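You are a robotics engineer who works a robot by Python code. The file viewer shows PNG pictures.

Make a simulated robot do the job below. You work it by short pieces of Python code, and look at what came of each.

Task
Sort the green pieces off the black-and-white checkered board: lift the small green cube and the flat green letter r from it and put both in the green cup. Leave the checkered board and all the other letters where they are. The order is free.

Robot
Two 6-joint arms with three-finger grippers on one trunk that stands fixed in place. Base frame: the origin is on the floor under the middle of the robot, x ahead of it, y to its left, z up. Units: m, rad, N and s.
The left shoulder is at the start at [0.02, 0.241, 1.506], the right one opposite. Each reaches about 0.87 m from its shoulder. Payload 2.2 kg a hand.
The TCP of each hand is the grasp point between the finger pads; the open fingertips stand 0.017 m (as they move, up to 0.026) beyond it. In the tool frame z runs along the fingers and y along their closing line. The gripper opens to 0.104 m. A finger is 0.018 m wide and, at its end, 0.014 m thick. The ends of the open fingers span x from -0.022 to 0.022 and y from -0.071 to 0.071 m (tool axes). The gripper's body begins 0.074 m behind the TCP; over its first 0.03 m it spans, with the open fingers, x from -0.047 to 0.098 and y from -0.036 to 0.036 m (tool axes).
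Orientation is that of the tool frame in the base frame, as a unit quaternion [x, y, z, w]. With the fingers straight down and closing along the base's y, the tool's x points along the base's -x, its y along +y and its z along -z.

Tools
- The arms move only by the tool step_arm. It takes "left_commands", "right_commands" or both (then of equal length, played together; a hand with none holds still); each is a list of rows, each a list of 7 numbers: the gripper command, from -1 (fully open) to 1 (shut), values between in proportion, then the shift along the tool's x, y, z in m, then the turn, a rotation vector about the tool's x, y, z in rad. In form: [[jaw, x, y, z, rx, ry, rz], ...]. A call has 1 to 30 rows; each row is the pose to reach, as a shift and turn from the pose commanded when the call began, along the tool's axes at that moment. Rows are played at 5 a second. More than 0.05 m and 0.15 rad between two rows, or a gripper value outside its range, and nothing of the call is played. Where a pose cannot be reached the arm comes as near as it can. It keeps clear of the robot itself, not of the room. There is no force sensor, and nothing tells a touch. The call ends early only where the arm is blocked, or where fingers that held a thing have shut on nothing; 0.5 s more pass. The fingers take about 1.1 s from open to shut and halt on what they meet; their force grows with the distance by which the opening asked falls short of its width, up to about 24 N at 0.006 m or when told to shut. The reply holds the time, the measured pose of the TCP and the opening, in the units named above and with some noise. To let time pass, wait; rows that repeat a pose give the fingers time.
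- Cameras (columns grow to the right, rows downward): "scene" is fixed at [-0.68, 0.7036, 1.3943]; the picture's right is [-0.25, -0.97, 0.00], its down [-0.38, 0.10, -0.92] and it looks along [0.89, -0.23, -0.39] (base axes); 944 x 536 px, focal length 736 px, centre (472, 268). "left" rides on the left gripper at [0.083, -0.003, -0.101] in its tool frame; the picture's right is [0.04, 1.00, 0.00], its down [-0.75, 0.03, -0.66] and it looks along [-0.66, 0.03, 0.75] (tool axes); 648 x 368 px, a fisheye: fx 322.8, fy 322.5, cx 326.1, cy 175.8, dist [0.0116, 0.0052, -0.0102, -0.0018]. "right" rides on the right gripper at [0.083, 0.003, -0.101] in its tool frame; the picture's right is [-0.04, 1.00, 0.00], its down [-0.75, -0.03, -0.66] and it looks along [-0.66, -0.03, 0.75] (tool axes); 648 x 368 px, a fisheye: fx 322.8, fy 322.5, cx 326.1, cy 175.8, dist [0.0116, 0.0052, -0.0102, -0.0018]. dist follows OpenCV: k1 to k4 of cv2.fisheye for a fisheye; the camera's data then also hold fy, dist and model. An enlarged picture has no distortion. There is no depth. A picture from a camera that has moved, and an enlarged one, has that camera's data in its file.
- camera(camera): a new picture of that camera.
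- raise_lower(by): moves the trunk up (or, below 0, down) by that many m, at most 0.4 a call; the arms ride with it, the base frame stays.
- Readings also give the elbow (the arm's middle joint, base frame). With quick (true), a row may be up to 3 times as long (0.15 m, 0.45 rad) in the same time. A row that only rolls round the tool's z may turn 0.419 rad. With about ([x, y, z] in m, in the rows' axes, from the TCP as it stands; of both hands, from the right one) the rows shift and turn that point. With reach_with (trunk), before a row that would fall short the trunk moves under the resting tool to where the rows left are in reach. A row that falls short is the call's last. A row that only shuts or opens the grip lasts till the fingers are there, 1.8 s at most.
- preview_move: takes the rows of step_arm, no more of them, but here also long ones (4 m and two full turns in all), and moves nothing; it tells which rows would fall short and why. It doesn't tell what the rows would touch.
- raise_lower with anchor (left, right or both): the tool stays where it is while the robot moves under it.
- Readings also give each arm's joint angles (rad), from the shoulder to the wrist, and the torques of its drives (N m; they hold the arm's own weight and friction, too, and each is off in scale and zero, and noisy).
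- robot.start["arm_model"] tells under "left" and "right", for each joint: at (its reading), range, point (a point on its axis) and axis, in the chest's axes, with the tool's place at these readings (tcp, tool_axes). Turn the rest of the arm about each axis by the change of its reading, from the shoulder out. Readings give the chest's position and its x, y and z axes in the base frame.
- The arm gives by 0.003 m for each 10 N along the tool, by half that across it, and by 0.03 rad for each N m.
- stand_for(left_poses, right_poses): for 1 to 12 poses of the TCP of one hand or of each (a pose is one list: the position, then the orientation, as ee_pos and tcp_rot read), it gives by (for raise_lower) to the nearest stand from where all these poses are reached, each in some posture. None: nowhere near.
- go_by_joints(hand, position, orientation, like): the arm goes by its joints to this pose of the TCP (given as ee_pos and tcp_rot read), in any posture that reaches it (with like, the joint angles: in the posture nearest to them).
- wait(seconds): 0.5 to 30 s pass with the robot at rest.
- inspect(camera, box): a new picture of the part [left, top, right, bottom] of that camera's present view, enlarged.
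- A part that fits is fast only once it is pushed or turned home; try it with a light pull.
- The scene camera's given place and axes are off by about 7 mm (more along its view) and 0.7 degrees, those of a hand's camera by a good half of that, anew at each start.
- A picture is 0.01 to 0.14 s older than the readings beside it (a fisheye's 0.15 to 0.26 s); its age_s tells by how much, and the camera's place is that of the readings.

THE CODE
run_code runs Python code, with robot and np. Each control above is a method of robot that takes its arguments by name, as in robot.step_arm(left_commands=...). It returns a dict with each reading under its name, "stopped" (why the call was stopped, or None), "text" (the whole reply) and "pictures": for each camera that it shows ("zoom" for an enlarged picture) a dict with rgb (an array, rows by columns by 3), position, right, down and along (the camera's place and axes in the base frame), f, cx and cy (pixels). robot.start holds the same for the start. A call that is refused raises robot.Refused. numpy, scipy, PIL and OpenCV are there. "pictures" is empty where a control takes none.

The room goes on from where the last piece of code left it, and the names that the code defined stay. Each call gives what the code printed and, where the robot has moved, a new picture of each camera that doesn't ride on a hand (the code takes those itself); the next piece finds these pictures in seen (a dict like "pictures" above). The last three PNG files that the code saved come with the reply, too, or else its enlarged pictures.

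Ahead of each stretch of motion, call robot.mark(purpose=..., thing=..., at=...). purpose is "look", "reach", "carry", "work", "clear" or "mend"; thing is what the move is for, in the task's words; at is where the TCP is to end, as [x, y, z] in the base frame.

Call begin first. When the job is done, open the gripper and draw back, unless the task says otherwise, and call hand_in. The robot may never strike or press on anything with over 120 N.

Request:
begin()

```text
The code runs in /workdir/runs/start0.
time_s: 0.0
left_ee_pos: [0.3604, 0.5, 1.2218]
left_tcp_rot: [0.0, 1.0, 0.0, 0.0]
left_finger_gap: 0.1038
left_joint angles: [0.012, 1.286, 0.0, 1.904, 1.304, -1.674, 0.321]
left_joint torques: [9.99, 15.93, -0.37, 1.74, -0.22, -0.03, 0.07]
left_elbow: [0.0515, 0.5711, 1.4105]
right_ee_pos: [0.5156, -0.2415, 1.1173]
right_tcp_rot: [0.0, 1.0, -0.001, 0.0]
right_finger_gap: 0.1041
right_joint angles: [0.515, 0.0, 0.0, 1.497, 0.0, -2.011, 0.0]
right_joint torques: [17.21, 0.05, -0.48, 8.85, 0.29, 0.28, 0.03]
right_elbow: [0.2133, -0.2414, 1.2214]
trunk travel left (down, up): [-0.697, 0.044]
chest position: [0.0013, 0.0002, 1.5061]
chest axes: [[1.0, 0.0, -0.0008], [0.0, 1.0, -0.0002], [0.0008, 0.0002, 1.0]]
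at 0 s; pictures: scene
```

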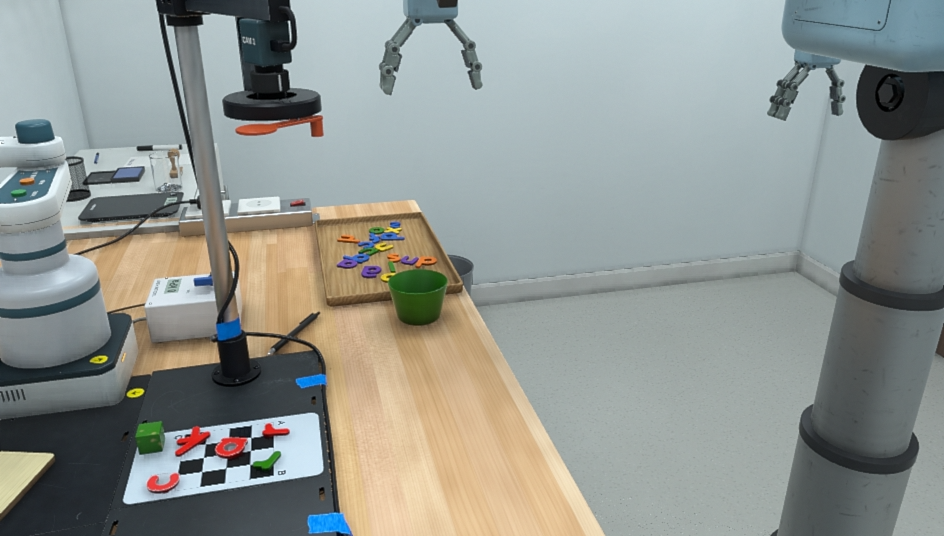

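```python
from PIL import Image
print(robot.start.keys())
print(robot.start['arm_model'])
def save(p,name): Image.fromarray(p['rgb']).save(name)
for k,v in robot.start['pictures'].items():
    print(k,{a:b for a,b in v.items() if a!='rgb'})
r=robot.inspect(camera='scene',box=[110,390,340,520]); z1=r['pictures']['zoom']; save(z1,'z1.png'); print({a:b for a,b in z1.items() if a!='rgb'}, z1['rgb'].shape)
r=robot.camera(camera='left'); L0=r['pictures']['left']; save(L0,'l0.png'); print({a:b for a,b in L0.items() if a!='rgb'})
r=robot.camera(camera='right'); R0=r['pictures']['right']; save(R0,'r0.png')
print(r['text'])
```

```text
dict_keys(['stopped', 'text', 'time_s', 'left_ee_pos', 'left_tcp_rot', 'left_finger_gap', 'left_joint angles', 'left_joint torques', 'left_elbow', 'right_ee_pos', 'right_tcp_rot', 'right_finger_gap', 'right_joint angles', 'right_joint torques', 'right_elbow', 'trunk travel left (down, up)', 'chest position', 'chest axes', 'pictures', 'arm_model'])
{'left': {'at': [0.01309, 1.28631, 0.0, 1.90346, 1.30394, -1.67429, 0.32062], 'range': [[-1.15192, 2.96706], [-0.40143, 2.56563], [0.0, 0.0], [0.03491, 2.51327], [-2.86234, 2.86234], [-2.00713, 2.00713], [-3.00197, 3.00197]], 'point': [[0.0195, 0.1699, 0.0003], [0.0195, 0.2409, 0.0003], [0.0199, 0.3397, -0.0286], [0.0512, 0.5703, -0.0955], [0.1569, 0.5662, -0.0929], [0.3603, 0.4986, -0.0705], [0.3603, 0.4987, -0.1255]], 'axis': [[0.0, -1.0, -0.0002], [0.9999, 0.0, 0.0134], [0.0, 0.0, 0.0], [0.0128, -0.2805, -0.9598], [-0.9439, 0.3135, -0.1042], [-0.315, -0.9491, -0.0016], [-0.0014, -0.0012, 1.0]], 'slides': [False, False, False, False, False, False, False], 'tcp': [0.3606, 0.4989, -0.2826], 'tool_axes': [[-1.0, -0.0001, -0.0014], [-0.0001, 1.0, 0.0012], [0.0014, 0.0012, -1.0]]}, 'right': {'at': [0.51435,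 0.0, 0.0, 1.49679, 0.0, -2.0101, 0.0], 'range': [[-1.15192, 2.96706], [-0.40143, 2.56563], [0.0, 0.0], [0.03491, 2.51327], [-2.86234, 2.86234], [-2.00713, 2.00713], [-3.00197, 3.00197]], 'point': [[0.0195, -0.1705, 0.0002], [0.0195, -0.2415, 0.0002], [0.0702, -0.2415, -0.0894], [0.2149, -0.2414, -0.2836], [0.3196, -0.2414, -0.2678], [0.5144, -0.2414, -0.1759], [0.5145, -0.2414, -0.2309]], 'axis': [[0.0, -1.0, -0.0002], [-0.8705, 0.0001, -0.4923], [0.0, 0.0, 0.0], [0.0, -1.0, -0.0002], [0.9044, -0.0001, 0.4266], [0.0, -1.0, -0.0001], [0.0015, 0.0001, -1.0]], 'slides': [False, False, False, False, False, False, False], 'tcp': [0.5148, -0.2414, -0.3881], 'tool_axes': [[-1.0, 0.0001, -0.0015], [0.0001, 1.0, 0.0001], [0.0015, 0.0001, -1.0]]}}
scene {'position': array([-0.68  ,  0.7036,  1.3943]), 'right': array([-0.2452, -0.9695,  0.    ]), 'down': array([-0.3806,  0.0963, -0.9197]), 'along': array([ 0.8916, -0.2255, -0.3926]), 'f': 736.3, 'cx': 472.0, 'cy': 268.0, 'age_s': 0.04}
right {'position': array([ 0.4325, -0.2371,  1.2175]), 'right': array([3.980e-02, 9.992e-01, 6.000e-04]), 'down': array([ 0.7534, -0.0304,  0.6569]), 'along': array([ 0.6564, -0.0257, -0.754 ]), 'f': 322.8, 'cx': 326.1, 'cy': 175.8, 'fy': 322.5, 'dist': array([ 0.0116,  0.0052, -0.0102, -0.0018]), 'model': 'fisheye', 'age_s': 0.193}
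left {'position': array([0.2803, 0.4955, 1.3213]), 'right': array([-4.080e-02,  9.992e-01, -3.000e-04]), 'down': array([0.7536, 0.031 , 0.6567]), 'along': array([ 0.6561,  0.0266, -0.7541]), 'f': 322.8, 'cx': 326.1, 'cy': 175.8, 'fy': 322.5, 'dist': array([ 0.0116,  0.0052, -0.0102, -0.0018]), 'model': 'fisheye', 'age_s': 0.192}
{'position': array([-0.68  ,  0.7036,  1.3943]), 'right': array([-0.2452, -0.9695,  0.    ]), 'down': array([-0.3806,  0.0963, -0.9197]), 'along': array([ 0.8916, -0.2255, -0.3926]), 'f': 3022.1, 'cx': 1485.8, 'cy': -499.5, 'age_s': 0.04} (536, 944, 3)
{'position': array([0.2803, 0.4955, 1.3213]), 'right': array([-4.080e-02,  9.992e-01, -3.000e-04]), 'down': array([0.7536, 0.031 , 0.6567]), 'along': array([ 0.6561,  0.0266, -0.7541]), 'f': 322.8, 'cx': 326.1, 'cy': 175.8, 'fy': 322.5, 'dist': array([ 0.0116,  0.0052, -0.0102, -0.0018]), 'model': 'fisheye', 'age_s': 0.192}
taken
at 0 s; pictures: z1.png, l0.png, r0.png
```

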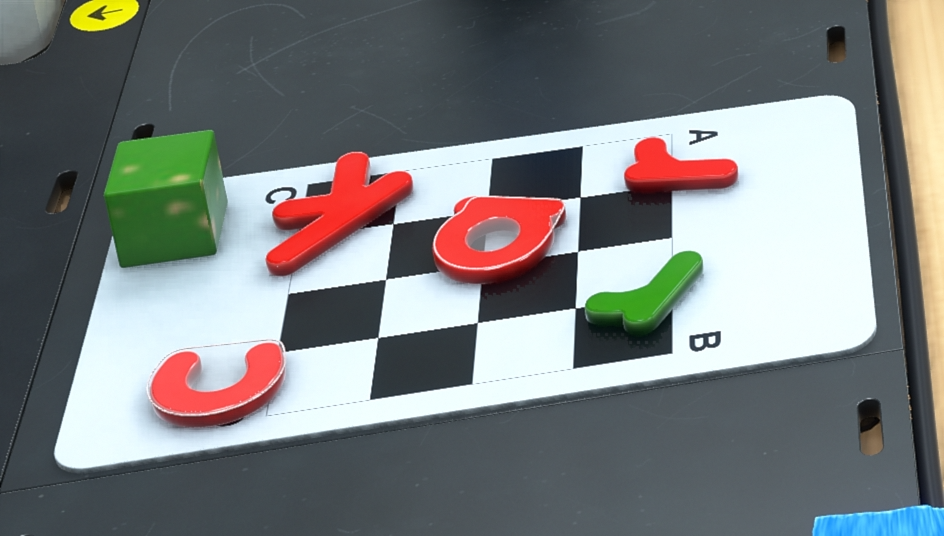

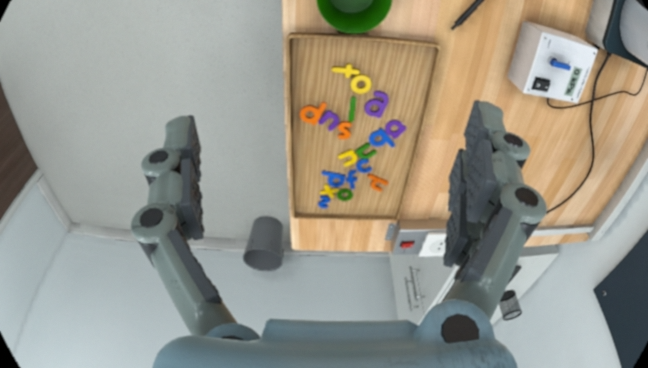

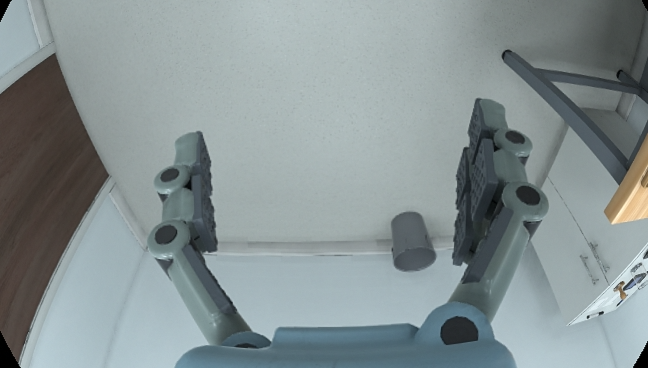

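```python
import cv2
from scipy.spatial.transform import Rotation as Rot
def ray(p,u,v):
    if p.get('model')=='fisheye':
        K=np.array([[p['f'],0,p['cx']],[0,p['fy'],p['cy']],[0,0,1.]])
        x,y=cv2.fisheye.undistortPoints(np.array([[[u,v]]],float),K,np.array(p['dist'],float))[0,0]
    else:
        x,y=(u-p['cx'])/p['f'],(v-p['cy'])/p.get('fy',p['f'])
    d=np.array(p['along'])+x*np.array(p['right'])+y*np.array(p['down'])
    return np.array(p['position']),d/np.linalg.norm(d)
def atz(p,u,v,z):
    o,d=ray(p,u,v); return o+d*(z-o[2])/d[2]
def tri(*obs):
    A=np.zeros((3,3));b=np.zeros(3);rs=[ray(*o) for o in obs]
    for o,d in rs:
        M=np.eye(3)-np.outer(d,d);A+=M;b+=M@o
    X=np.linalg.solve(A,b)
    return X,[np.linalg.norm(np.cross(X-o,d)) for o,d in rs]
def proj(p,X):
    q=np.array(X,float)-p['position']; c=np.array([q@p['right'],q@p['down'],q@p['along']])
    if p.get('model')=='fisheye':
        K=np.array([[p['f'],0,p['cx']],[0,p['fy'],p['cy']],[0,0,1.]])
        return cv2.fisheye.projectPoints(c.reshape(1,1,3),np.zeros(3),np.zeros(3),K,np.array(p['dist'],float))[0][0,0]
    return np.array([p['cx']+p['f']*c[0]/c[2],p['cy']+p.get('fy',p['f'])*c[1]/c[2]])
S0=robot.start['pictures']['scene']
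z2=robot.inspect(camera='scene',box=[290,195,520,335])['pictures']['zoom']; save(z2,'z2.png')
z3=robot.inspect(camera='left',box=[260,0,500,230])['pictures']['zoom']; save(z3,'z3.png')
print({a:b for a,b in z3.items() if a!='rgb'}, z3['rgb'].shape)
z4=robot.inspect(camera='scene',box=[100,0,420,400])['pictures']['zoom']; save(z4,'z4.png')
```

```text
{'position': array([0.2803, 0.4955, 1.3213]), 'right': array([-4.080e-02,  9.992e-01, -3.000e-04]), 'down': array([0.7536, 0.031 , 0.6567]), 'along': array([ 0.6561,  0.0266, -0.7541]), 'f': 719.4, 'cx': 165.7, 'cy': 500.3, 'age_s': 0.192} (648, 648, 3)
at 0 s; pictures: z2.png, z3.png, z4.png
```

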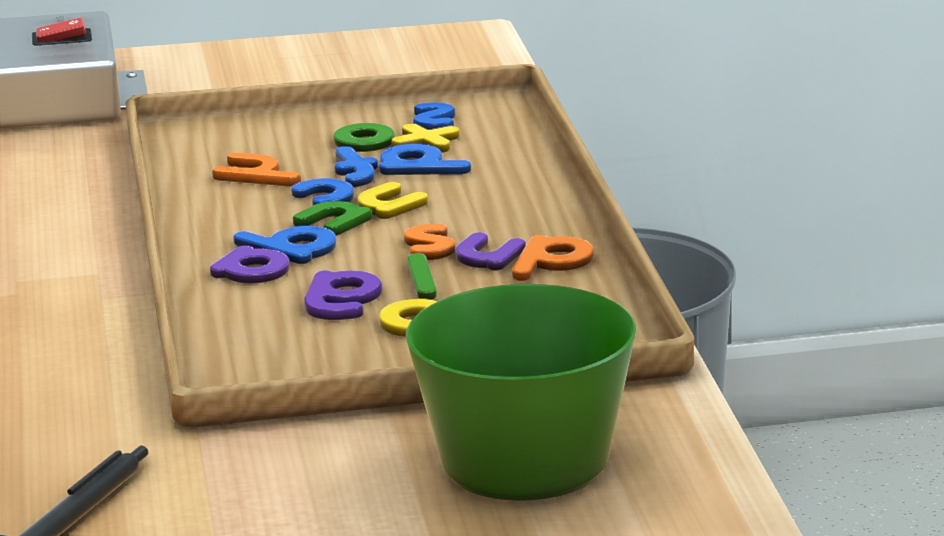

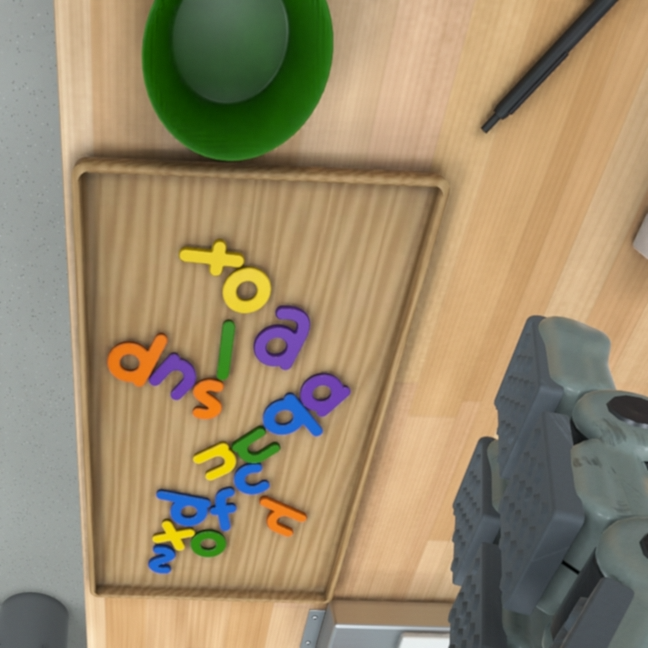

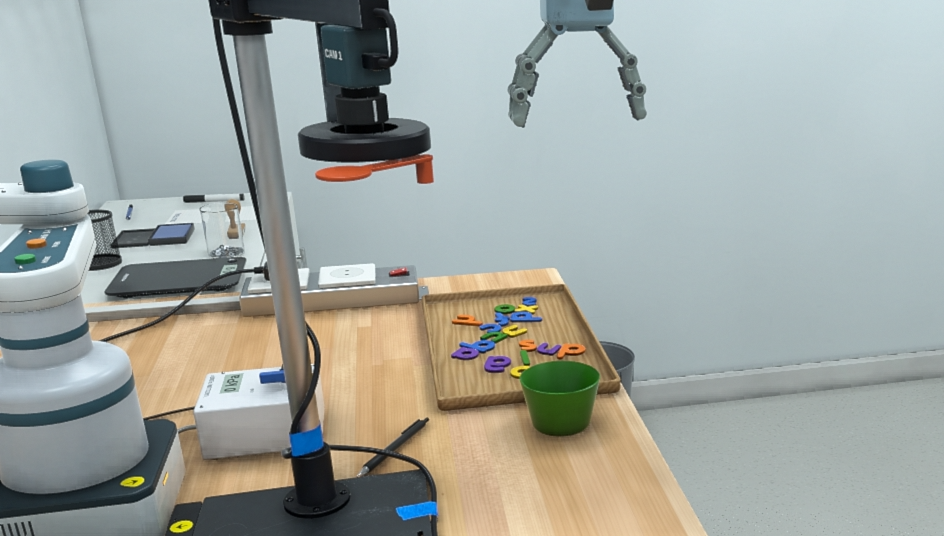

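```python
pairs={'tray near R':((692,337),(80,162)),'tray near L':((175,392),(446,181)),'tray far L':((130,98),(331,599)),'tray far R':((535,66),(93,595)),
'green o':((364,133),(209,544)),'purple a hole':((349,282),(276,346)),'orange p hole':((559,249),(130,363)),'purple a2':((256,261),(323,394)),'pen end':((143,451),(485,129))}
for k,(a,b) in pairs.items():
    X,e=tri((z2,*a),(z3,*b)); print(k,X.round(4),np.round(e,4))
```

```text
tray near R [0.4035 0.4492 0.892 ] [0.0032 0.0032]
tray near L [0.4078 0.6646 0.888 ] [0.0024 0.0024]
tray far L [0.7611 0.6637 0.897 ] [0.0017 0.0017]
tray far R [0.7611 0.4495 0.8981] [0.0015 0.0015]
green o [0.7045 0.5492 0.8881] [0. 0.]
purple a hole [0.519  0.5803 0.8839] [0.0002 0.0002]
orange p hole [0.5361 0.48   0.8834] [0.0011 0.0011]
purple a2 [0.5561 0.6194 0.8833] [0.0001 0.0001]
pen end [0.3821 0.6816 0.8756] [0.0009 0.0009]
at 0 s; pictures: none, as the robot has not moved
```

```python
for z in (0.87,0.88,0.89):
    print(z)
    for k,(u,v) in {'cube bottom FL':(120,267),'cube bottom FR':(216,254),'r tip':(690,264),'r left':(595,314),'r elbow':(640,325),'board NL':(55,468),'board NR':(878,348),'board FR':(852,96),'red a':(497,240)}.items():
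        print(' ',k,atz(z1,u,v,z).round(4))
    print('  pole base',atz(S0,236,373,z).round(3))
print('cup front bottom',atz(z2,525,499,0.87))
for z in (0.92,0.93,0.94,0.95):
    print(z,[atz(z2,*q,z).round(3) for q in [(406,332),(636,328),(520,284),(522,377)]], [atz(z3,*q,z).round(3) for q in [(143,55),(333,40),(230,160)]])
z5=robot.inspect(camera='scene',box=[130,0,370,150])['pictures']['zoom']; save(z5,'z5.png')
z6=robot.inspect(camera='scene',box=[0,300,400,536])['pictures']['zoom']; save(z6,'z6.png')
z7=robot.inspect(camera='left',box=[420,0,648,150])['pictures']['zoom']; save(z7,'z7.png')
```

```text
0.87
  cube bottom FL [0.0789 0.9022 0.87  ]
  cube bottom FR [0.0785 0.8772 0.87  ]
  r tip [0.0415 0.749  0.87  ]
  r left [0.0255 0.7742 0.87  ]
  r elbow [0.0177 0.7623 0.87  ]
  board NL [-0.004   0.9053  0.87  ]
  board NR [-0.0077  0.7008  0.87  ]
  board FR [0.1131 0.7007 0.87  ]
  red a [0.0659 0.8015 0.87  ]
  pole base [0.237 0.803 0.87 ]
0.88
  cube bottom FL [0.0644 0.8984 0.88  ]
  cube bottom FR [0.0641 0.8738 0.88  ]
  r tip [0.0277 0.7481 0.88  ]
  r left [0.0121 0.7728 0.88  ]
  r elbow [0.0044 0.7612 0.88  ]
  board NL [-0.0169  0.9015  0.88  ]
  board NR [-0.0205  0.7008  0.88  ]
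  board FR [0.098  0.7007 0.88  ]
  red a [0.0517 0.7996 0.88  ]
  pole base [0.219 0.801 0.88 ]
0.89
  cube bottom FL [0.0499 0.8946 0.89  ]
  cube bottom FR [0.0496 0.8705 0.89  ]
  r tip [0.014  0.7473 0.89  ]
  r left [-0.0014  0.7715  0.89  ]
  r elbow [-0.0089  0.7601  0.89  ]
  board NL [-0.0298  0.8976  0.89  ]
  board NR [-0.0333  0.7009  0.89  ]
  board FR [0.0829 0.7008 0.89  ]
  red a [0.0374 0.7977 0.89  ]
  pole base [0.202 0.799 0.89 ]
cup front bottom [0.31353607 0.53642214 0.87      ]
0.92 [array([0.376, 0.573, 0.92 ]), array([0.357, 0.481, 0.92 ]), array([0.414, 0.519, 0.92 ]), array([0.322, 0.535, 0.92 ])] [array([0.346, 0.487, 0.92 ]), array([0.336, 0.577, 0.92 ]), array([0.392, 0.534, 0.92 ])]
0.93 [array([0.354, 0.576, 0.93 ]), array([0.335, 0.485, 0.93 ]), array([0.391, 0.523, 0.93 ]), array([0.301, 0.538, 0.93 ])] [array([0.345, 0.487, 0.93 ]), array([0.335, 0.575, 0.93 ]), array([0.389, 0.533, 0.93 ])]
0.94 [array([0.332, 0.579, 0.94 ]), array([0.313, 0.49 , 0.94 ]), array([0.368, 0.526, 0.94 ]), array([0.28 , 0.542, 0.94 ])] [array([0.343, 0.488, 0.94 ]), array([0.334, 0.573, 0.94 ]), array([0.386, 0.532, 0.94 ])]
0.95 [array([0.31 , 0.581, 0.95 ]), array([0.292, 0.495, 0.95 ]), array([0.345, 0.53 , 0.95 ]), array([0.258, 0.545, 0.95 ])] [array([0.341, 0.488, 0.95 ]), array([0.332, 0.571, 0.95 ]), array([0.384, 0.531, 0.95 ])]
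at 0 s; pictures: z5.png, z6.png, z7.png
```

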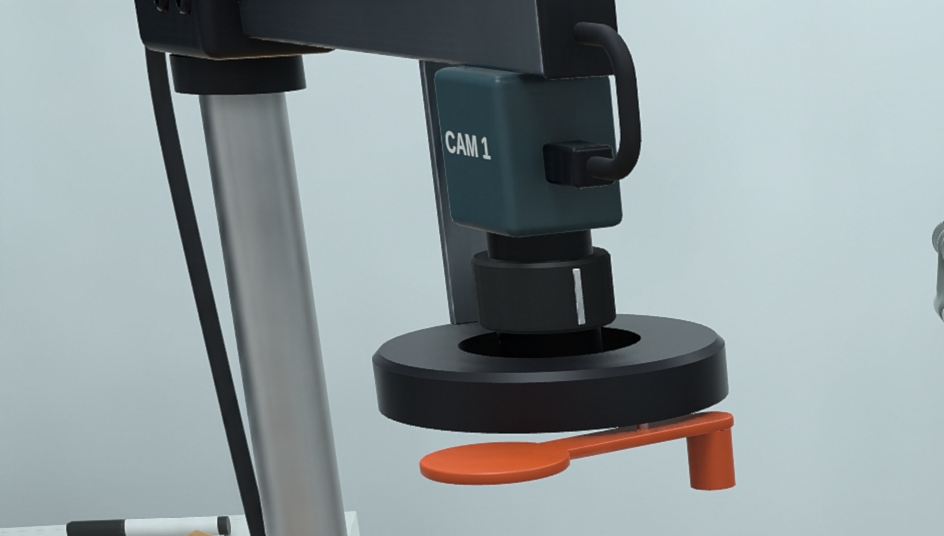

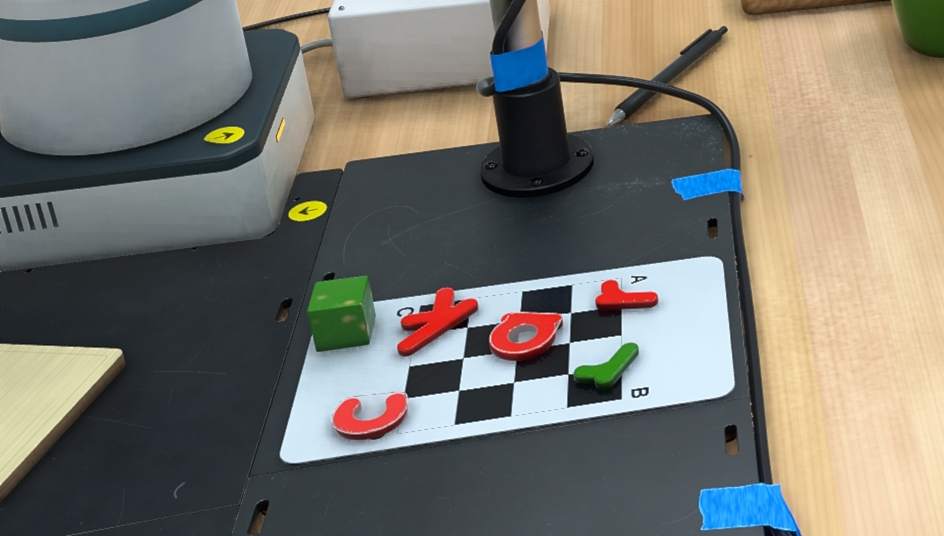

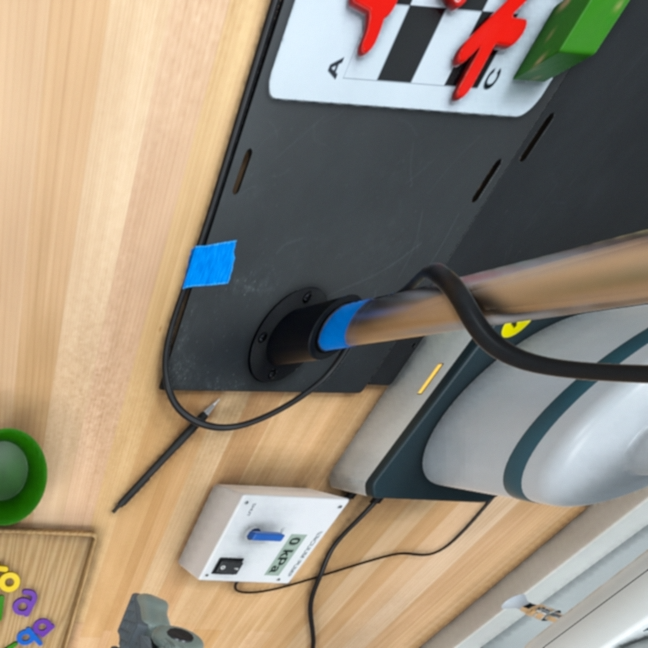

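```python
print({a:b for a,b in z7.items() if a!='rgb'})
pairs={'A corner':((672,134),(345,78)),'sq1':((583,147),(379,80)),'sq2':((492,159),(412,81)),'red r bulb':((651,146),(365,47)),'slot':((836,44),(242,171))}
for k,(a,b) in pairs.items():
    X,e=tri((z1,*a),(z7,*b)); print(k,X.round(4),np.round(e,4))
z8=robot.inspect(camera='left',box=[540,0,648,90])['pictures']['zoom']; save(z8,'z8.png')
print({a:b for a,b in z8.items() if a!='rgb'})
```

```text
{'position': array([0.2803, 0.4955, 1.3213]), 'right': array([-4.080e-02,  9.992e-01, -3.000e-04]), 'down': array([0.7536, 0.031 , 0.6567]), 'along': array([ 0.6561,  0.0266, -0.7541]), 'f': 314.2, 'cx': -26.0, 'cy': 673.7, 'age_s': 0.192}
A corner [0.0973 0.7523 0.8755] [0.0008 0.0008]
sq1 [0.097  0.7773 0.8754] [0.001 0.001]
sq2 [0.0964 0.802  0.8755] [0.0017 0.0017]
red r bulb [0.0877 0.7569 0.8782] [0.0019 0.0019]
slot [0.1356 0.7025 0.874 ] [0.0014 0.0014]
{'position': array([0.2803, 0.4955, 1.3213]), 'right': array([-4.080e-02,  9.992e-01, -3.000e-04]), 'down': array([0.7536, 0.031 , 0.6567]), 'along': array([ 0.6561,  0.0266, -0.7541]), 'f': 355.3, 'cx': -114.0, 'cy': 761.6, 'age_s': 0.192}
at 0 s; pictures: z8.png
```

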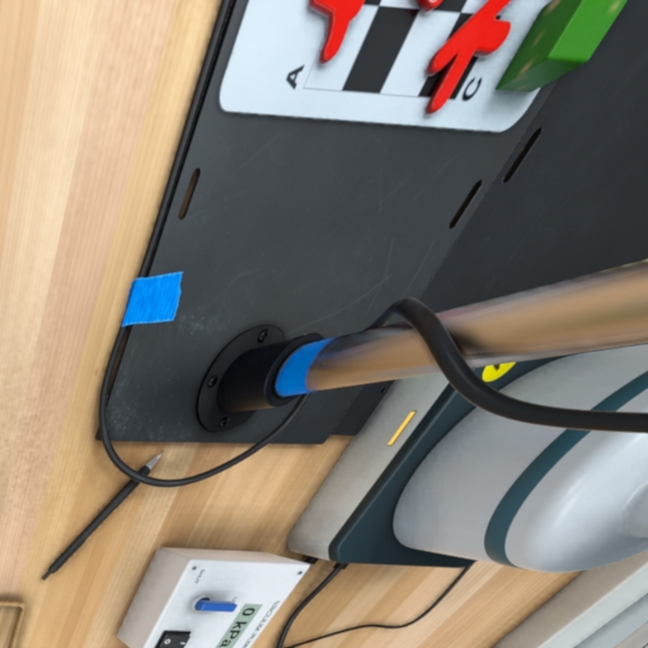

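```python
def projN(p,X):
    q=X-p['position']; c=np.stack([q@p['right'],q@p['down'],q@p['along']],-1)
    if p.get('model')=='fisheye':
        r=np.hypot(c[...,0],c[...,1]); th=np.arctan2(r,c[...,2]); k=p['dist']
        td=th*(1+k[0]*th**2+k[1]*th**4+k[2]*th**6+k[3]*th**8)
        return p['cx']+p['f']*td*c[...,0]/(r+1e-12),p['cy']+p['fy']*td*c[...,1]/(r+1e-12)
    return p['cx']+p['f']*c[...,0]/c[...,2],p['cy']+p.get('fy',p['f'])*c[...,1]/c[...,2]
def topview(p,z,x0,x1,y0,y1,s=4000,grid=0.01,lab=0.02):
    # up = +x, left = +y
    H,W=int(round((x1-x0)*s)),int(round((y1-y0)*s))
    vv,uu=np.mgrid[0:H,0:W]
    X=np.stack([x1-vv/s,y1-uu/s,np.full(vv.shape,z)],-1)
    u,v=projN(p,X)
    im=cv2.remap(p['rgb'],u.astype(np.float32),v.astype(np.float32),cv2.INTER_CUBIC)
    if grid:
        ov=im.copy()
        for x in np.arange(np.ceil(x0/grid-1e-6)*grid,x1,grid): cv2.line(ov,(0,int(round((x1-x)*s))),(W,int(round((x1-x)*s))),(0,140,255),1)
        for y in np.arange(np.ceil(y0/grid-1e-6)*grid,y1,grid): cv2.line(ov,(int(round((y1-y)*s)),0),(int(round((y1-y)*s)),H),(0,140,255),1)
        im=cv2.addWeighted(im,.65,ov,.35,0)
        for x in np.arange(np.ceil(x0/lab-1e-6)*lab,x1,lab): cv2.putText(im,'%.2f'%x,(2,int((x1-x)*s)-2),0,.4,(255,160,0),1)
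        for y in np.arange(np.ceil(y0/lab-1e-6)*lab,y1,lab): cv2.putText(im,'%.2f'%y,(int((y1-y)*s)+2,12),0,.4,(255,160,0),1)
    return im
Image.fromarray(topview(z1,0.881,-0.04,0.13,0.69,0.92)).save('top.png')
z9=robot.inspect(camera='scene',box=[0,100,200,430])['pictures']['zoom']; save(z9,'z9.png')
z10=robot.inspect(camera='scene',box=[350,0,520,110])['pictures']['zoom']; save(z10,'z10.png')
```

```text
at 0 s; pictures: top.png, z9.png, z10.png
```

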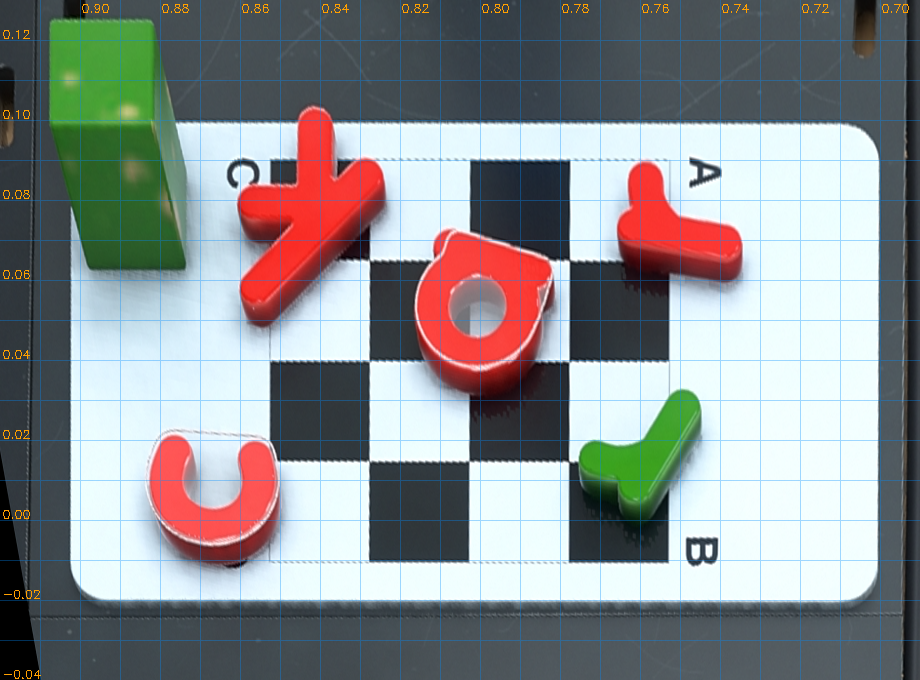

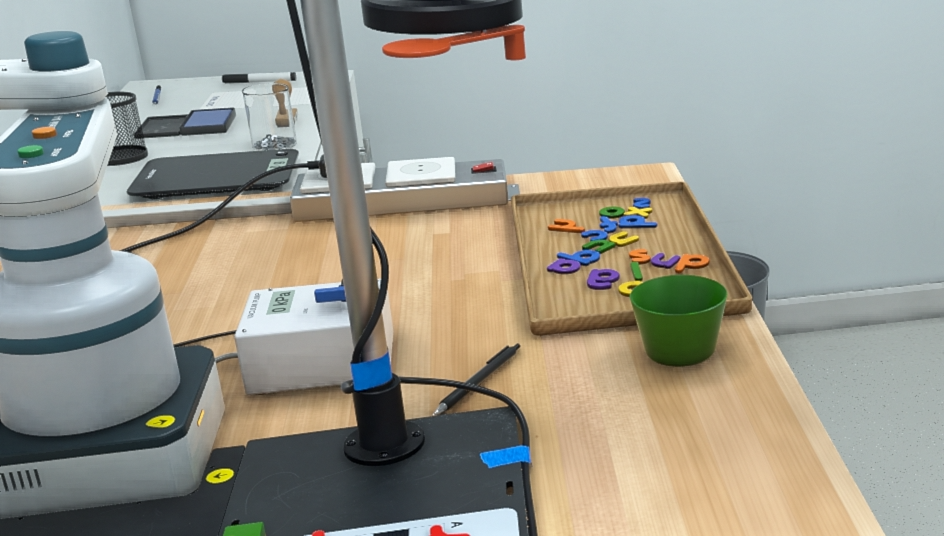

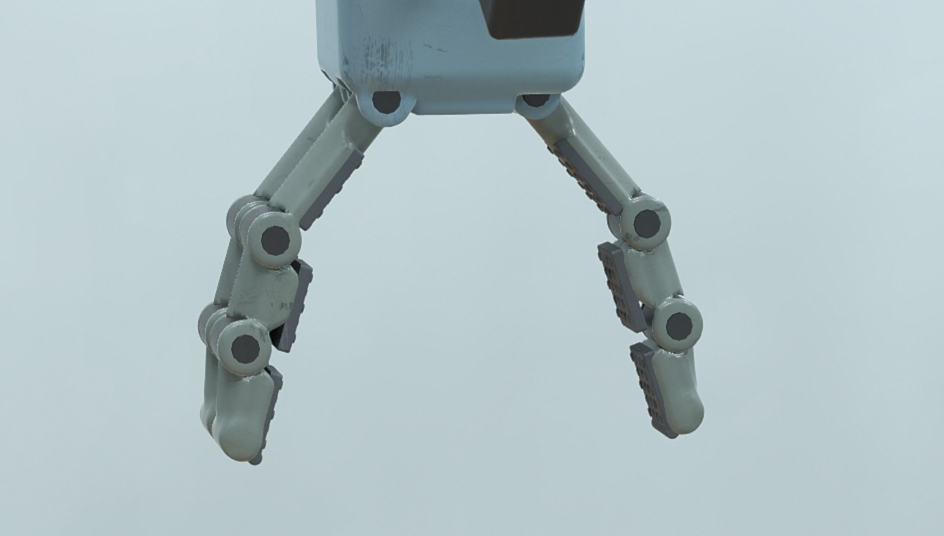

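```python
from scipy.optimize import least_squares
AM=robot.start['arm_model']['left']
def fk(q,chest_p,chest_R=np.eye(3)):
    R=np.eye(3);t=np.zeros(3);pts=[]
    for i in range(7):
        p=np.array(AM['point'][i]);a=np.array(AM['axis'][i])
        pts.append(R@p+t)
        if np.linalg.norm(a)>0:
            Ri=Rot.from_rotvec(a/np.linalg.norm(a)*(q[i]-AM['at'][i])).as_matrix()
            t=t+R@(p-Ri@p);R=R@Ri
    tcp=R@np.array(AM['tcp'])+t; TR=R@np.array(AM['tool_axes']).T
    return chest_p+chest_R@tcp,chest_R@TR,np.array([chest_p+chest_R@p for p in pts])
lo=np.array([r[0] for r in AM['range']]);hi=np.array([r[1] for r in AM['range']]);idx=[0,1,3,4,5,6]
def ik(p,R,chest_p,q0,chest_R=np.eye(3)):
    def f(x):
        q=np.zeros(7);q[idx]=x
        a,b,_=fk(q,chest_p,chest_R)
        return np.r_[a-p,0.3*Rot.from_matrix(b@R.T).as_rotvec()]
    s=least_squares(f,np.clip(np.array(q0)[idx],lo[idx]+1e-4,hi[idx]-1e-4),bounds=(lo[idx],hi[idx]))
    q=np.zeros(7);q[idx]=s.x
    return q,np.linalg.norm(s.fun)
R0m=np.diag([-1.,1,-1])
def Ryaw(deg,tilt=0):
    # yaw about base z from the start pose; tilt: fingers lean toward tool -x
    return Rot.from_euler('z',deg,degrees=True).as_matrix()@R0m@Rot.from_euler('y',-tilt,degrees=True).as_matrix()
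q0=np.array(robot.start['left_joint angles'])
print(fk(q0,np.array(robot.start['chest position']))[0])
np.set_printoptions(precision=3,suppress=True,linewidth=160)
for dz in (0,-0.15,-0.25,-0.35):
    cp=np.array([0.001,0,1.506+dz])
    for nm,p,R in [('cube',[0.08,0.887,0.9],Ryaw(90)),('cube t30',[0.08,0.887,0.9],Ryaw(90,30)),('r -28',[0.02,0.757,0.9],Ryaw(-28)),('r 152',[0.02,0.757,0.9],Ryaw(152)),('r 62',[0.02,0.757,0.9],Ryaw(62)),('mid',[0.15,0.6,0.95],Ryaw(70)),('cup',[0.345,0.53,0.95],Ryaw(45))]:
        q,e=ik(np.array(p),R,cp,q0); pts=fk(q,cp)[2]
        print(dz,nm,q,round(e,4),'elbow',pts[3],'wrist',pts[5])
# overhead camera
for x in (0.0,0.05,0.1,0.15):
    out=[]
    for uv in [(550,385),(712,488),(495,465),(545,78),(612,74)]:
        o,d=ray(z5,*uv); out.append(o+d*(x-o[0])/d[0])
    print(x,out)
for uv in [(240,95),(250,38),(300,536)]:
    o,d=ray(z5,*uv); print([o+d*(x-o[0])/d[0] for x in (0.18,0.2,0.22)])
```

```text
[0.36163806 0.49882052 1.22309484]
0 cube [-0.021  1.002  0.     0.184  1.458 -0.877  0.217] 0.0836 elbow [0.047 0.53  1.321] wrist [0.072 0.797 1.15 ]
0 cube t30 [-0.005  0.901  0.     0.184  1.135 -0.397  0.473] 0.0247 elbow [0.05  0.51  1.293] wrist [0.077 0.759 1.096]
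0 r -28 [-0.476  0.974  0.     0.586  1.714 -0.837 -1.678] 0.0 elbow [-0.041  0.525  1.321] wrist [0.02  0.757 1.112]
0 r 152 [-0.476  0.974  0.     0.586  1.713 -0.837  1.465] 0.0 elbow [-0.041  0.525  1.321] wrist [0.02  0.757 1.112]
0 r 62 [-0.477  0.974  0.     0.587  1.714 -0.837 -0.106] 0.0 elbow [-0.041  0.525  1.321] wrist [0.02  0.757 1.112]
0 mid [-0.87   1.24   0.     1.552  1.262 -0.696  1.194] 0.0 elbow [-0.045  0.566  1.411] wrist [0.15  0.6   1.162]
0 cup [-0.023  0.709  0.     1.346  0.726 -1.378  0.637] 0.0 elbow [0.045 0.465 1.245] wrist [0.345 0.53  1.162]
-0.15 cube [-0.008  1.205  0.     0.184  1.503 -1.164  0.196] 0.0255 elbow [0.05  0.561 1.233] wrist [0.077 0.857 1.12 ]
-0.15 cube t30 [-1.152  1.467  0.     0.978  1.571 -0.306  1.26 ] 0.0037 elbow [0.001 0.582 1.314] wrist [0.081 0.783 1.081]
-0.15 r -28 [-1.152  1.391  0.     0.875  2.503 -0.801 -1.748] 0.047 elbow [-0.023  0.579  1.304] wrist [0.031 0.801 1.083]
-0.15 r 152 [-1.152  1.391  0.     0.875  2.503 -0.801  1.394] 0.047 elbow [-0.023  0.579  1.304] wrist [0.031 0.801 1.083]
-0.15 r 62 [-1.152  1.391  0.     0.875  2.503 -0.801 -0.177] 0.047 elbow [-0.023  0.579  1.304] wrist [0.031 0.801 1.083]
-0.15 mid [-0.878  1.571  0.     1.575  1.598 -0.855  1.205] 0.1038 elbow [0.04  0.584 1.333] wrist [0.242 0.613 1.089]
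-0.15 cup [-0.138  1.098  0.     1.725  1.084 -1.504  0.923] 0.0 elbow [0.029 0.547 1.197] wrist [0.345 0.53  1.162]
-0.25 cube [ 0.006  1.35   0.     0.184  1.524 -1.353  0.19 ] 0.0015 elbow [0.051 0.576 1.182] wrist [0.08  0.885 1.112]
-0.25 cube t30 [-1.152  1.56   0.     0.71   2.259 -0.537  0.604] 0.0655 elbow [0.03  0.584 1.227] wrist [0.102 0.844 1.059]
-0.25 r -28 [-1.152  1.468  0.     0.556  2.659 -1.207 -1.905] 0.0963 elbow [0.001 0.582 1.214] wrist [0.032 0.866 1.073]
-0.25 r 152 [-1.152  1.469  0.     0.557  2.658 -1.207  1.238] 0.0963 elbow [0.001 0.582 1.214] wrist [0.032 0.866 1.073]
-0.25 r 62 [-1.152  1.469  0.     0.556  2.658 -1.207 -0.334] 0.0964 elbow [0.001 0.582 1.214] wrist [0.032 0.866 1.073]
-0.25 mid [-0.497  1.571  0.     1.532  1.625 -1.372  1.166] 0.1574 elbow [0.047 0.584 1.242] wrist [0.325 0.627 1.092]
-0.25 cup [-0.281  1.571  0.     1.841  1.495 -1.309  1.066] 0.005 elbow [0.05  0.584 1.248] wrist [0.351 0.529 1.161]
-0.35 cube [-0.639  1.571  0.     0.239  2.198 -1.449  0.193] 0.01 elbow [0.045 0.584 1.138] wrist [0.081 0.899 1.111]
-0.35 cube t30 [-0.705  1.571  0.     0.349  2.087 -1.017  0.342] 0.0967 elbow [0.044 0.584 1.137] wrist [0.105 0.892 1.085]
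-0.35 r -28 [-0.205  1.485  0.     0.035  1.777 -1.703 -2.043] 0.1167 elbow [0.044 0.583 1.121] wrist [0.02  0.899 1.098]
-0.35 r 152 [-0.201  1.485  0.     0.035  1.773 -1.703  1.099] 0.1168 elbow [0.044 0.583 1.121] wrist [0.02  0.899 1.098]
-0.35 r 62 [-0.204  1.485  0.     0.035  1.776 -1.703 -0.472] 0.1168 elbow [0.044 0.583 1.121] wrist [0.02  0.899 1.098]
-0.35 mid [-0.031  1.571  0.     1.508  1.606 -1.873  1.164] 0.1789 elbow [0.051 0.584 1.156] wrist [0.365 0.634 1.146]
-0.35 cup [ 0.017  1.571  0.     1.849  1.579 -1.617  1.063] 0.0157 elbow [0.051 0.584 1.157] wrist [0.364 0.526 1.162]
0.0 [array([0.   , 0.715, 1.269]), array([0.   , 0.677, 1.241]), array([0.   , 0.73 , 1.249]), array([0.   , 0.708, 1.341]), array([0.   , 0.693, 1.342])]
0.05 [array([0.05 , 0.716, 1.259]), array([0.05 , 0.676, 1.229]), array([0.05 , 0.732, 1.239]), array([0.05 , 0.709, 1.337]), array([0.05 , 0.692, 1.338])]
0.1 [array([0.1  , 0.716, 1.25 ]), array([0.1  , 0.674, 1.218]), array([0.1  , 0.734, 1.228]), array([0.1  , 0.709, 1.333]), array([0.1  , 0.691, 1.334])]
0.15 [array([0.15 , 0.717, 1.241]), array([0.15 , 0.672, 1.207]), array([0.15 , 0.736, 1.218]), array([0.15 , 0.709, 1.329]), array([0.15, 0.69, 1.33])]
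[array([0.18 , 0.797, 1.324]), array([0.2  , 0.799, 1.322]), array([0.22 , 0.801, 1.321])]
[array([0.18 , 0.792, 1.34 ]), array([0.2  , 0.794, 1.338]), array([0.22 , 0.796, 1.337])]
[array([0.18 , 0.798, 1.192]), array([0.2  , 0.8  , 1.187]), array([0.22 , 0.803, 1.183])]
at 0 s; pictures: none, as the robot has not moved
```

```python
for z in (1.24,1.245):
    print([atz(z5,*uv,z) for uv in [(495,459),(712,418),(643,428)]])
def cyl(c,r,z0,z1,n=24):
    return np.array([[c[0]+r*np.cos(a),c[1]+r*np.sin(a),z] for a in np.linspace(0,2*np.pi,n,endpoint=False) for z in np.linspace(z0,z1,max(2,int((z1-z0)/0.01)))])
def mkobs(cc=(0.07,0.716),knob=(0.075,0.675),pad=(0.035,0.731),zr=1.247):
    O=[cyl(cc,0.048,zr,zr+0.017),cyl(cc,0.03,zr+0.017,1.38),cyl(knob,0.007,zr-0.024,zr),cyl(pad,0.02,zr-0.008,zr-0.003),cyl((0.225,0.80),0.02,0.87,1.42)]
    for s in np.linspace(0,1.15,10):
        O.append(cyl(np.array([0.225,0.8])*(1-s)+np.array(cc)*s,0.018,1.335,1.38,8))
    return np.vstack(O)
OBS=mkobs()
def segd(a,b,P):
    t=np.clip((P-a)@(b-a)/((b-a)@(b-a)),0,1); return np.linalg.norm(P-a-t[:,None]*(b-a),axis=1).min()
def clear(q,cp,cR=np.eye(3)):
    tcp,R,pts=fk(q,cp,cR)
    return np.array([segd(pts[1],pts[3],OBS),segd(pts[3],pts[4],OBS),segd(pts[4],pts[5],OBS),segd(pts[5],tcp,OBS)])
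print('r')
for dz in (0.02,0,-0.03,-0.06,-0.09,-0.12):
    cp=np.array([0.001,0,1.506+dz]); q,e=ik(np.array([0.022,0.757,0.9]),Ryaw(0),cp,q0); print(dz,q,round(e,4),clear(q,cp),fk(q,cp)[2][[3,4,5]].ravel())
print('cube')
res=[]
for dz in np.arange(-0.36,0.03,0.02):
    cp=np.array([0.001,0,1.506+dz])
    for ty in (0,5,10,15,20,30,45):
        for tx in (-20,-10,0,10,20,30):
            R=Rot.from_euler('y',-tx,degrees=True).as_matrix()@Ryaw(90,ty)
            q,e=ik(np.array([0.081,0.888,0.903]),R,cp,[-0.3,1.2,0,0.6,1.5,-1,0.3])
            if e<1e-3: res.append((ty,tx,round(dz,2),clear(q,cp).min(),q))
for ty in (0,5,10,15,20,30,45):
    for tx in (-20,-10,0,10,20,30):
        c=[r for r in res if r[0]==ty and r[1]==tx]
        if c: b=max(c,key=lambda r:r[3]); print(ty,tx,'dz',c[0][2],c[-1][2],'best',b[2],round(b[3],3),b[4])
```

```text
[array([0.052, 0.732, 1.24 ]), array([0.093, 0.672, 1.24 ]), array([0.083, 0.692, 1.24 ])]
[array([0.028, 0.731, 1.245]), array([0.068, 0.673, 1.245]), array([0.059, 0.692, 1.245])]
r
0.02 [-0.223  0.907  0.     0.293  1.62  -0.878 -1.372] 0.0 [0.175 0.098 0.065 0.127] [ 0.003  0.511  1.313 -0.011  0.595  1.25   0.022  0.757  1.112]
0 [-0.472  0.974  0.     0.586  1.707 -0.839 -1.184] 0.0 [0.182 0.105 0.069 0.127] [-0.04   0.525  1.321 -0.038  0.609  1.256  0.022  0.757  1.112]
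-0.03 [-0.702  1.078  0.     0.8    1.848 -0.775 -1.072] 0.0 [0.175 0.103 0.066 0.127] [-0.061  0.543  1.333 -0.05   0.625  1.266  0.022  0.757  1.112]
-0.06 [-0.938  1.207  0.     0.95   2.065 -0.679 -1.047] 0.0 [0.16  0.092 0.056 0.127] [-0.06   0.562  1.35  -0.046  0.64   1.28   0.022  0.757  1.112]
-0.09 [-1.152  1.34   0.     1.016  2.365 -0.609 -1.141] 0.0068 [0.137 0.072 0.042 0.132] [-0.039  0.575  1.357 -0.027  0.652  1.285  0.024  0.763  1.107]
-0.12 [-1.152  1.367  0.     0.953  2.436 -0.697 -1.199] 0.0275 [0.131 0.058 0.042 0.149] [-0.03   0.577  1.33  -0.019  0.659  1.264  0.029  0.781  1.094]
cube
0 -20 dz -0.36 -0.34 best -0.34 0.073 [ 0.714  1.364  0.     0.184  0.497 -1.632  0.269]
0 -10 dz -0.32 -0.3 best -0.3 0.079 [-0.059  1.435  0.     0.325  1.417 -1.48   0.34 ]
0 0 dz -0.28 -0.26 best -0.26 0.068 [ 0.015  1.369  0.     0.184  1.518 -1.375  0.191]
0 10 dz -0.26 -0.26 best -0.26 0.071 [-0.649  1.428  0.     0.317  2.352 -1.245  0.119]
0 20 dz -0.26 -0.26 best -0.26 0.091 [-0.5    1.369  0.     0.184  2.405 -1.3   -0.028]
0 30 dz -0.28 -0.28 best -0.28 0.11 [-0.725  1.365  0.     0.184  2.817 -1.33  -0.136]
5 -20 dz -0.3 -0.24 best -0.26 0.074 [ 0.027  1.339  0.     0.41   1.095 -1.444  0.469]
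5 -10 dz -0.24 -0.22 best -0.22 0.055 [-0.125  1.319  0.     0.375  1.394 -1.276  0.406]
5 0 dz -0.22 -0.2 best -0.2 0.057 [-0.305  1.314  0.     0.366  1.75  -1.147  0.301]
5 10 dz -0.22 -0.2 best -0.2 0.058 [-0.588  1.338  0.     0.408  2.234 -1.043  0.163]
5 20 dz -0.22 -0.2 best -0.2 0.076 [-0.577  1.295  0.     0.322  2.457 -1.063 -0.019]
5 30 dz -0.22 -0.22 best -0.22 0.104 [-0.299  1.256  0.     0.05   2.429 -1.236 -0.206]
10 -20 dz -0.24 -0.2 best -0.2 0.059 [-0.014  1.246  0.     0.43   1.039 -1.283  0.535]
10 -10 dz -0.22 -0.16 best -0.18 0.048 [-0.277  1.279  0.     0.49   1.434 -1.113  0.516]
10 0 dz -0.2 -0.14 best -0.16 0.052 [-0.382  1.261  0.     0.459  1.731 -0.976  0.383]
10 10 dz -0.18 -0.14 best -0.14 0.061 [-0.135  1.179  0.     0.184  1.815 -0.971  0.073]
10 20 dz -0.18 -0.16 best -0.16 0.071 [-0.597  1.238  0.     0.413  2.45  -0.872 -0.009]
15 -20 dz -0.22 -0.16 best -0.16 0.052 [-0.061  1.182  0.     0.466  0.978 -1.155  0.614]
15 -10 dz -0.18 -0.12 best -0.16 0.045 [-0.448  1.282  0.     0.626  1.462 -0.966  0.656]
15 0 dz -0.16 -0.12 best -0.12 0.052 [-0.297  1.173  0.     0.445  1.568 -0.851  0.424]
15 10 dz -0.16 -0.12 best -0.12 0.058 [-0.454  1.183  0.     0.467  1.973 -0.747  0.246]
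15 20 dz -0.16 -0.12 best -0.12 0.075 [-0.45   1.148  0.     0.374  2.303 -0.753 -0.027]
20 -20 dz -0.2 -0.12 best -0.12 0.051 [ 0.012  1.093  0.     0.398  0.821 -1.02   0.646]
20 -10 dz -0.16 -0.1 best -0.12 0.046 [-0.323  1.172  0.     0.589  1.225 -0.878  0.712]
20 0 dz -0.16 -0.08 best -0.1 0.053 [-0.364  1.142  0.     0.532  1.488 -0.719  0.554]
20 10 dz -0.14 -0.08 best -0.08 0.063 [-0.219  1.071  0.     0.304  1.783 -0.658  0.167]
20 20 dz -0.14 -0.1 best -0.1 0.077 [-0.513  1.118  0.     0.476  2.318 -0.578  0.006]
30 -20 dz -0.18 -0.08 best -0.08 0.06 [-0.06   1.006  0.     0.461  0.62  -0.842  0.856]
30 -10 dz -0.14 -0.06 best -0.08 0.056 [-0.304  1.066  0.     0.623  0.896 -0.711  0.943]
30 0 dz -0.14 -0.04 best -0.08 0.064 [-0.474  1.101  0.     0.691  1.158 -0.527  0.946]
30 10 dz -0.12 -0.04 best -0.06 0.075 [-0.407  1.035  0.     0.549  1.54  -0.376  0.566]
30 20 dz -0.12 -0.06 best -0.06 0.091 [-0.417  1.01   0.     0.474  2.195 -0.33   0.003]
30 30 dz -0.08 -0.08 best -0.08 0.11 [-0.549  1.027  0.     0.526  2.862 -0.356 -0.453]
45 -20 dz -0.16 -0.04 best -0.08 0.088 [-0.308  0.984  0.     0.744  0.28  -0.794  1.337]
45 -10 dz -0.14 -0.04 best -0.06 0.088 [-0.331  0.962  0.     0.697  0.301 -0.607  1.451]
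45 0 dz -0.14 -0.02 best -0.06 0.093 [-0.443  0.985  0.     0.747  0.327 -0.457  1.644]
45 10 dz -0.12 -0.02 best -0.06 0.104 [-0.515  0.988  0.     0.753  0.233 -0.293  1.908]
45 20 dz -0.12 -0.04 best -0.04 0.117 [-0.385  0.908  0.     0.539  2.708  0.05  -0.581]
45 30 dz -0.14 -0.04 best -0.06 0.132 [-0.516  0.935  0.     0.626  1.306  0.137  1.043]
at 0 s; pictures: none, as the robot has not moved
```

```python
zb=robot.inspect(camera='scene',box=[150,0,310,90])['pictures']['zoom']; save(zb,'zb.png')
zc=robot.inspect(camera='scene',box=[200,70,360,160])['pictures']['zoom']; save(zc,'zc.png')
zd=robot.inspect(camera='scene',box=[135,405,295,495])['pictures']['zoom']
g=cv2.cvtColor(zd['rgb'],cv2.COLOR_RGB2GRAY)
pts=[];ij=[]
for i in range(5):
    for j in range(5):
        pts.append(proj(zd,[0.09-0.025*i,0.757+0.025*j,0.881]));ij.append((i,j))
pts=np.array(pts,np.float32)
ref=cv2.cornerSubPix(g,pts.reshape(-1,1,2).copy(),(7,7),(-1,-1),(3,50,0.001)).reshape(-1,2)
im=zd['rgb'].copy()
for (i,j),p in zip(ij,ref):
    cv2.circle(im,tuple(np.round(p).astype(int)),3,(0,200,255),1); cv2.putText(im,f'{i}{j}',tuple(np.round(p+4).astype(int)),0,.4,(255,140,0),1)
Image.fromarray(im).save('zd.png')
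print(np.c_[ij,ref-pts])
```

```text
[[ 0.     0.     1.903  1.995]
 [ 0.     1.     3.248 -0.504]
 [ 0.     2.     1.598 -0.679]
 [ 0.     3.     4.143 -0.619]
 [ 0.     4.     6.146  2.788]
 [ 1.     0.    -1.489 -6.827]
 [ 1.     1.    -3.205  0.755]
 [ 1.     2.     0.     0.   ]
 [ 1.     3.     2.174 -0.449]
 [ 1.     4.     0.     0.   ]
 [ 2.     0.    -0.52   1.241]
 [ 2.     1.     1.35   1.102]
 [ 2.     2.    -3.57   0.934]
 [ 2.     3.    -2.779  1.319]
 [ 2.     4.     0.     0.   ]
 [ 3.     0.     0.     0.   ]
 [ 3.     1.     2.009  1.053]
 [ 3.     2.     0.316  1.3  ]
 [ 3.     3.     0.35   0.981]
 [ 3.     4.    -2.5    1.718]
 [ 4.     0.     2.355  1.973]
 [ 4.     1.     4.185  1.574]
 [ 4.     2.    -1.009  2.165]
 [ 4.     3.    -1.448  2.048]
 [ 4.     4.     0.     0.   ]]
at 0 s; pictures: zb.png, zc.png, zd.png
```

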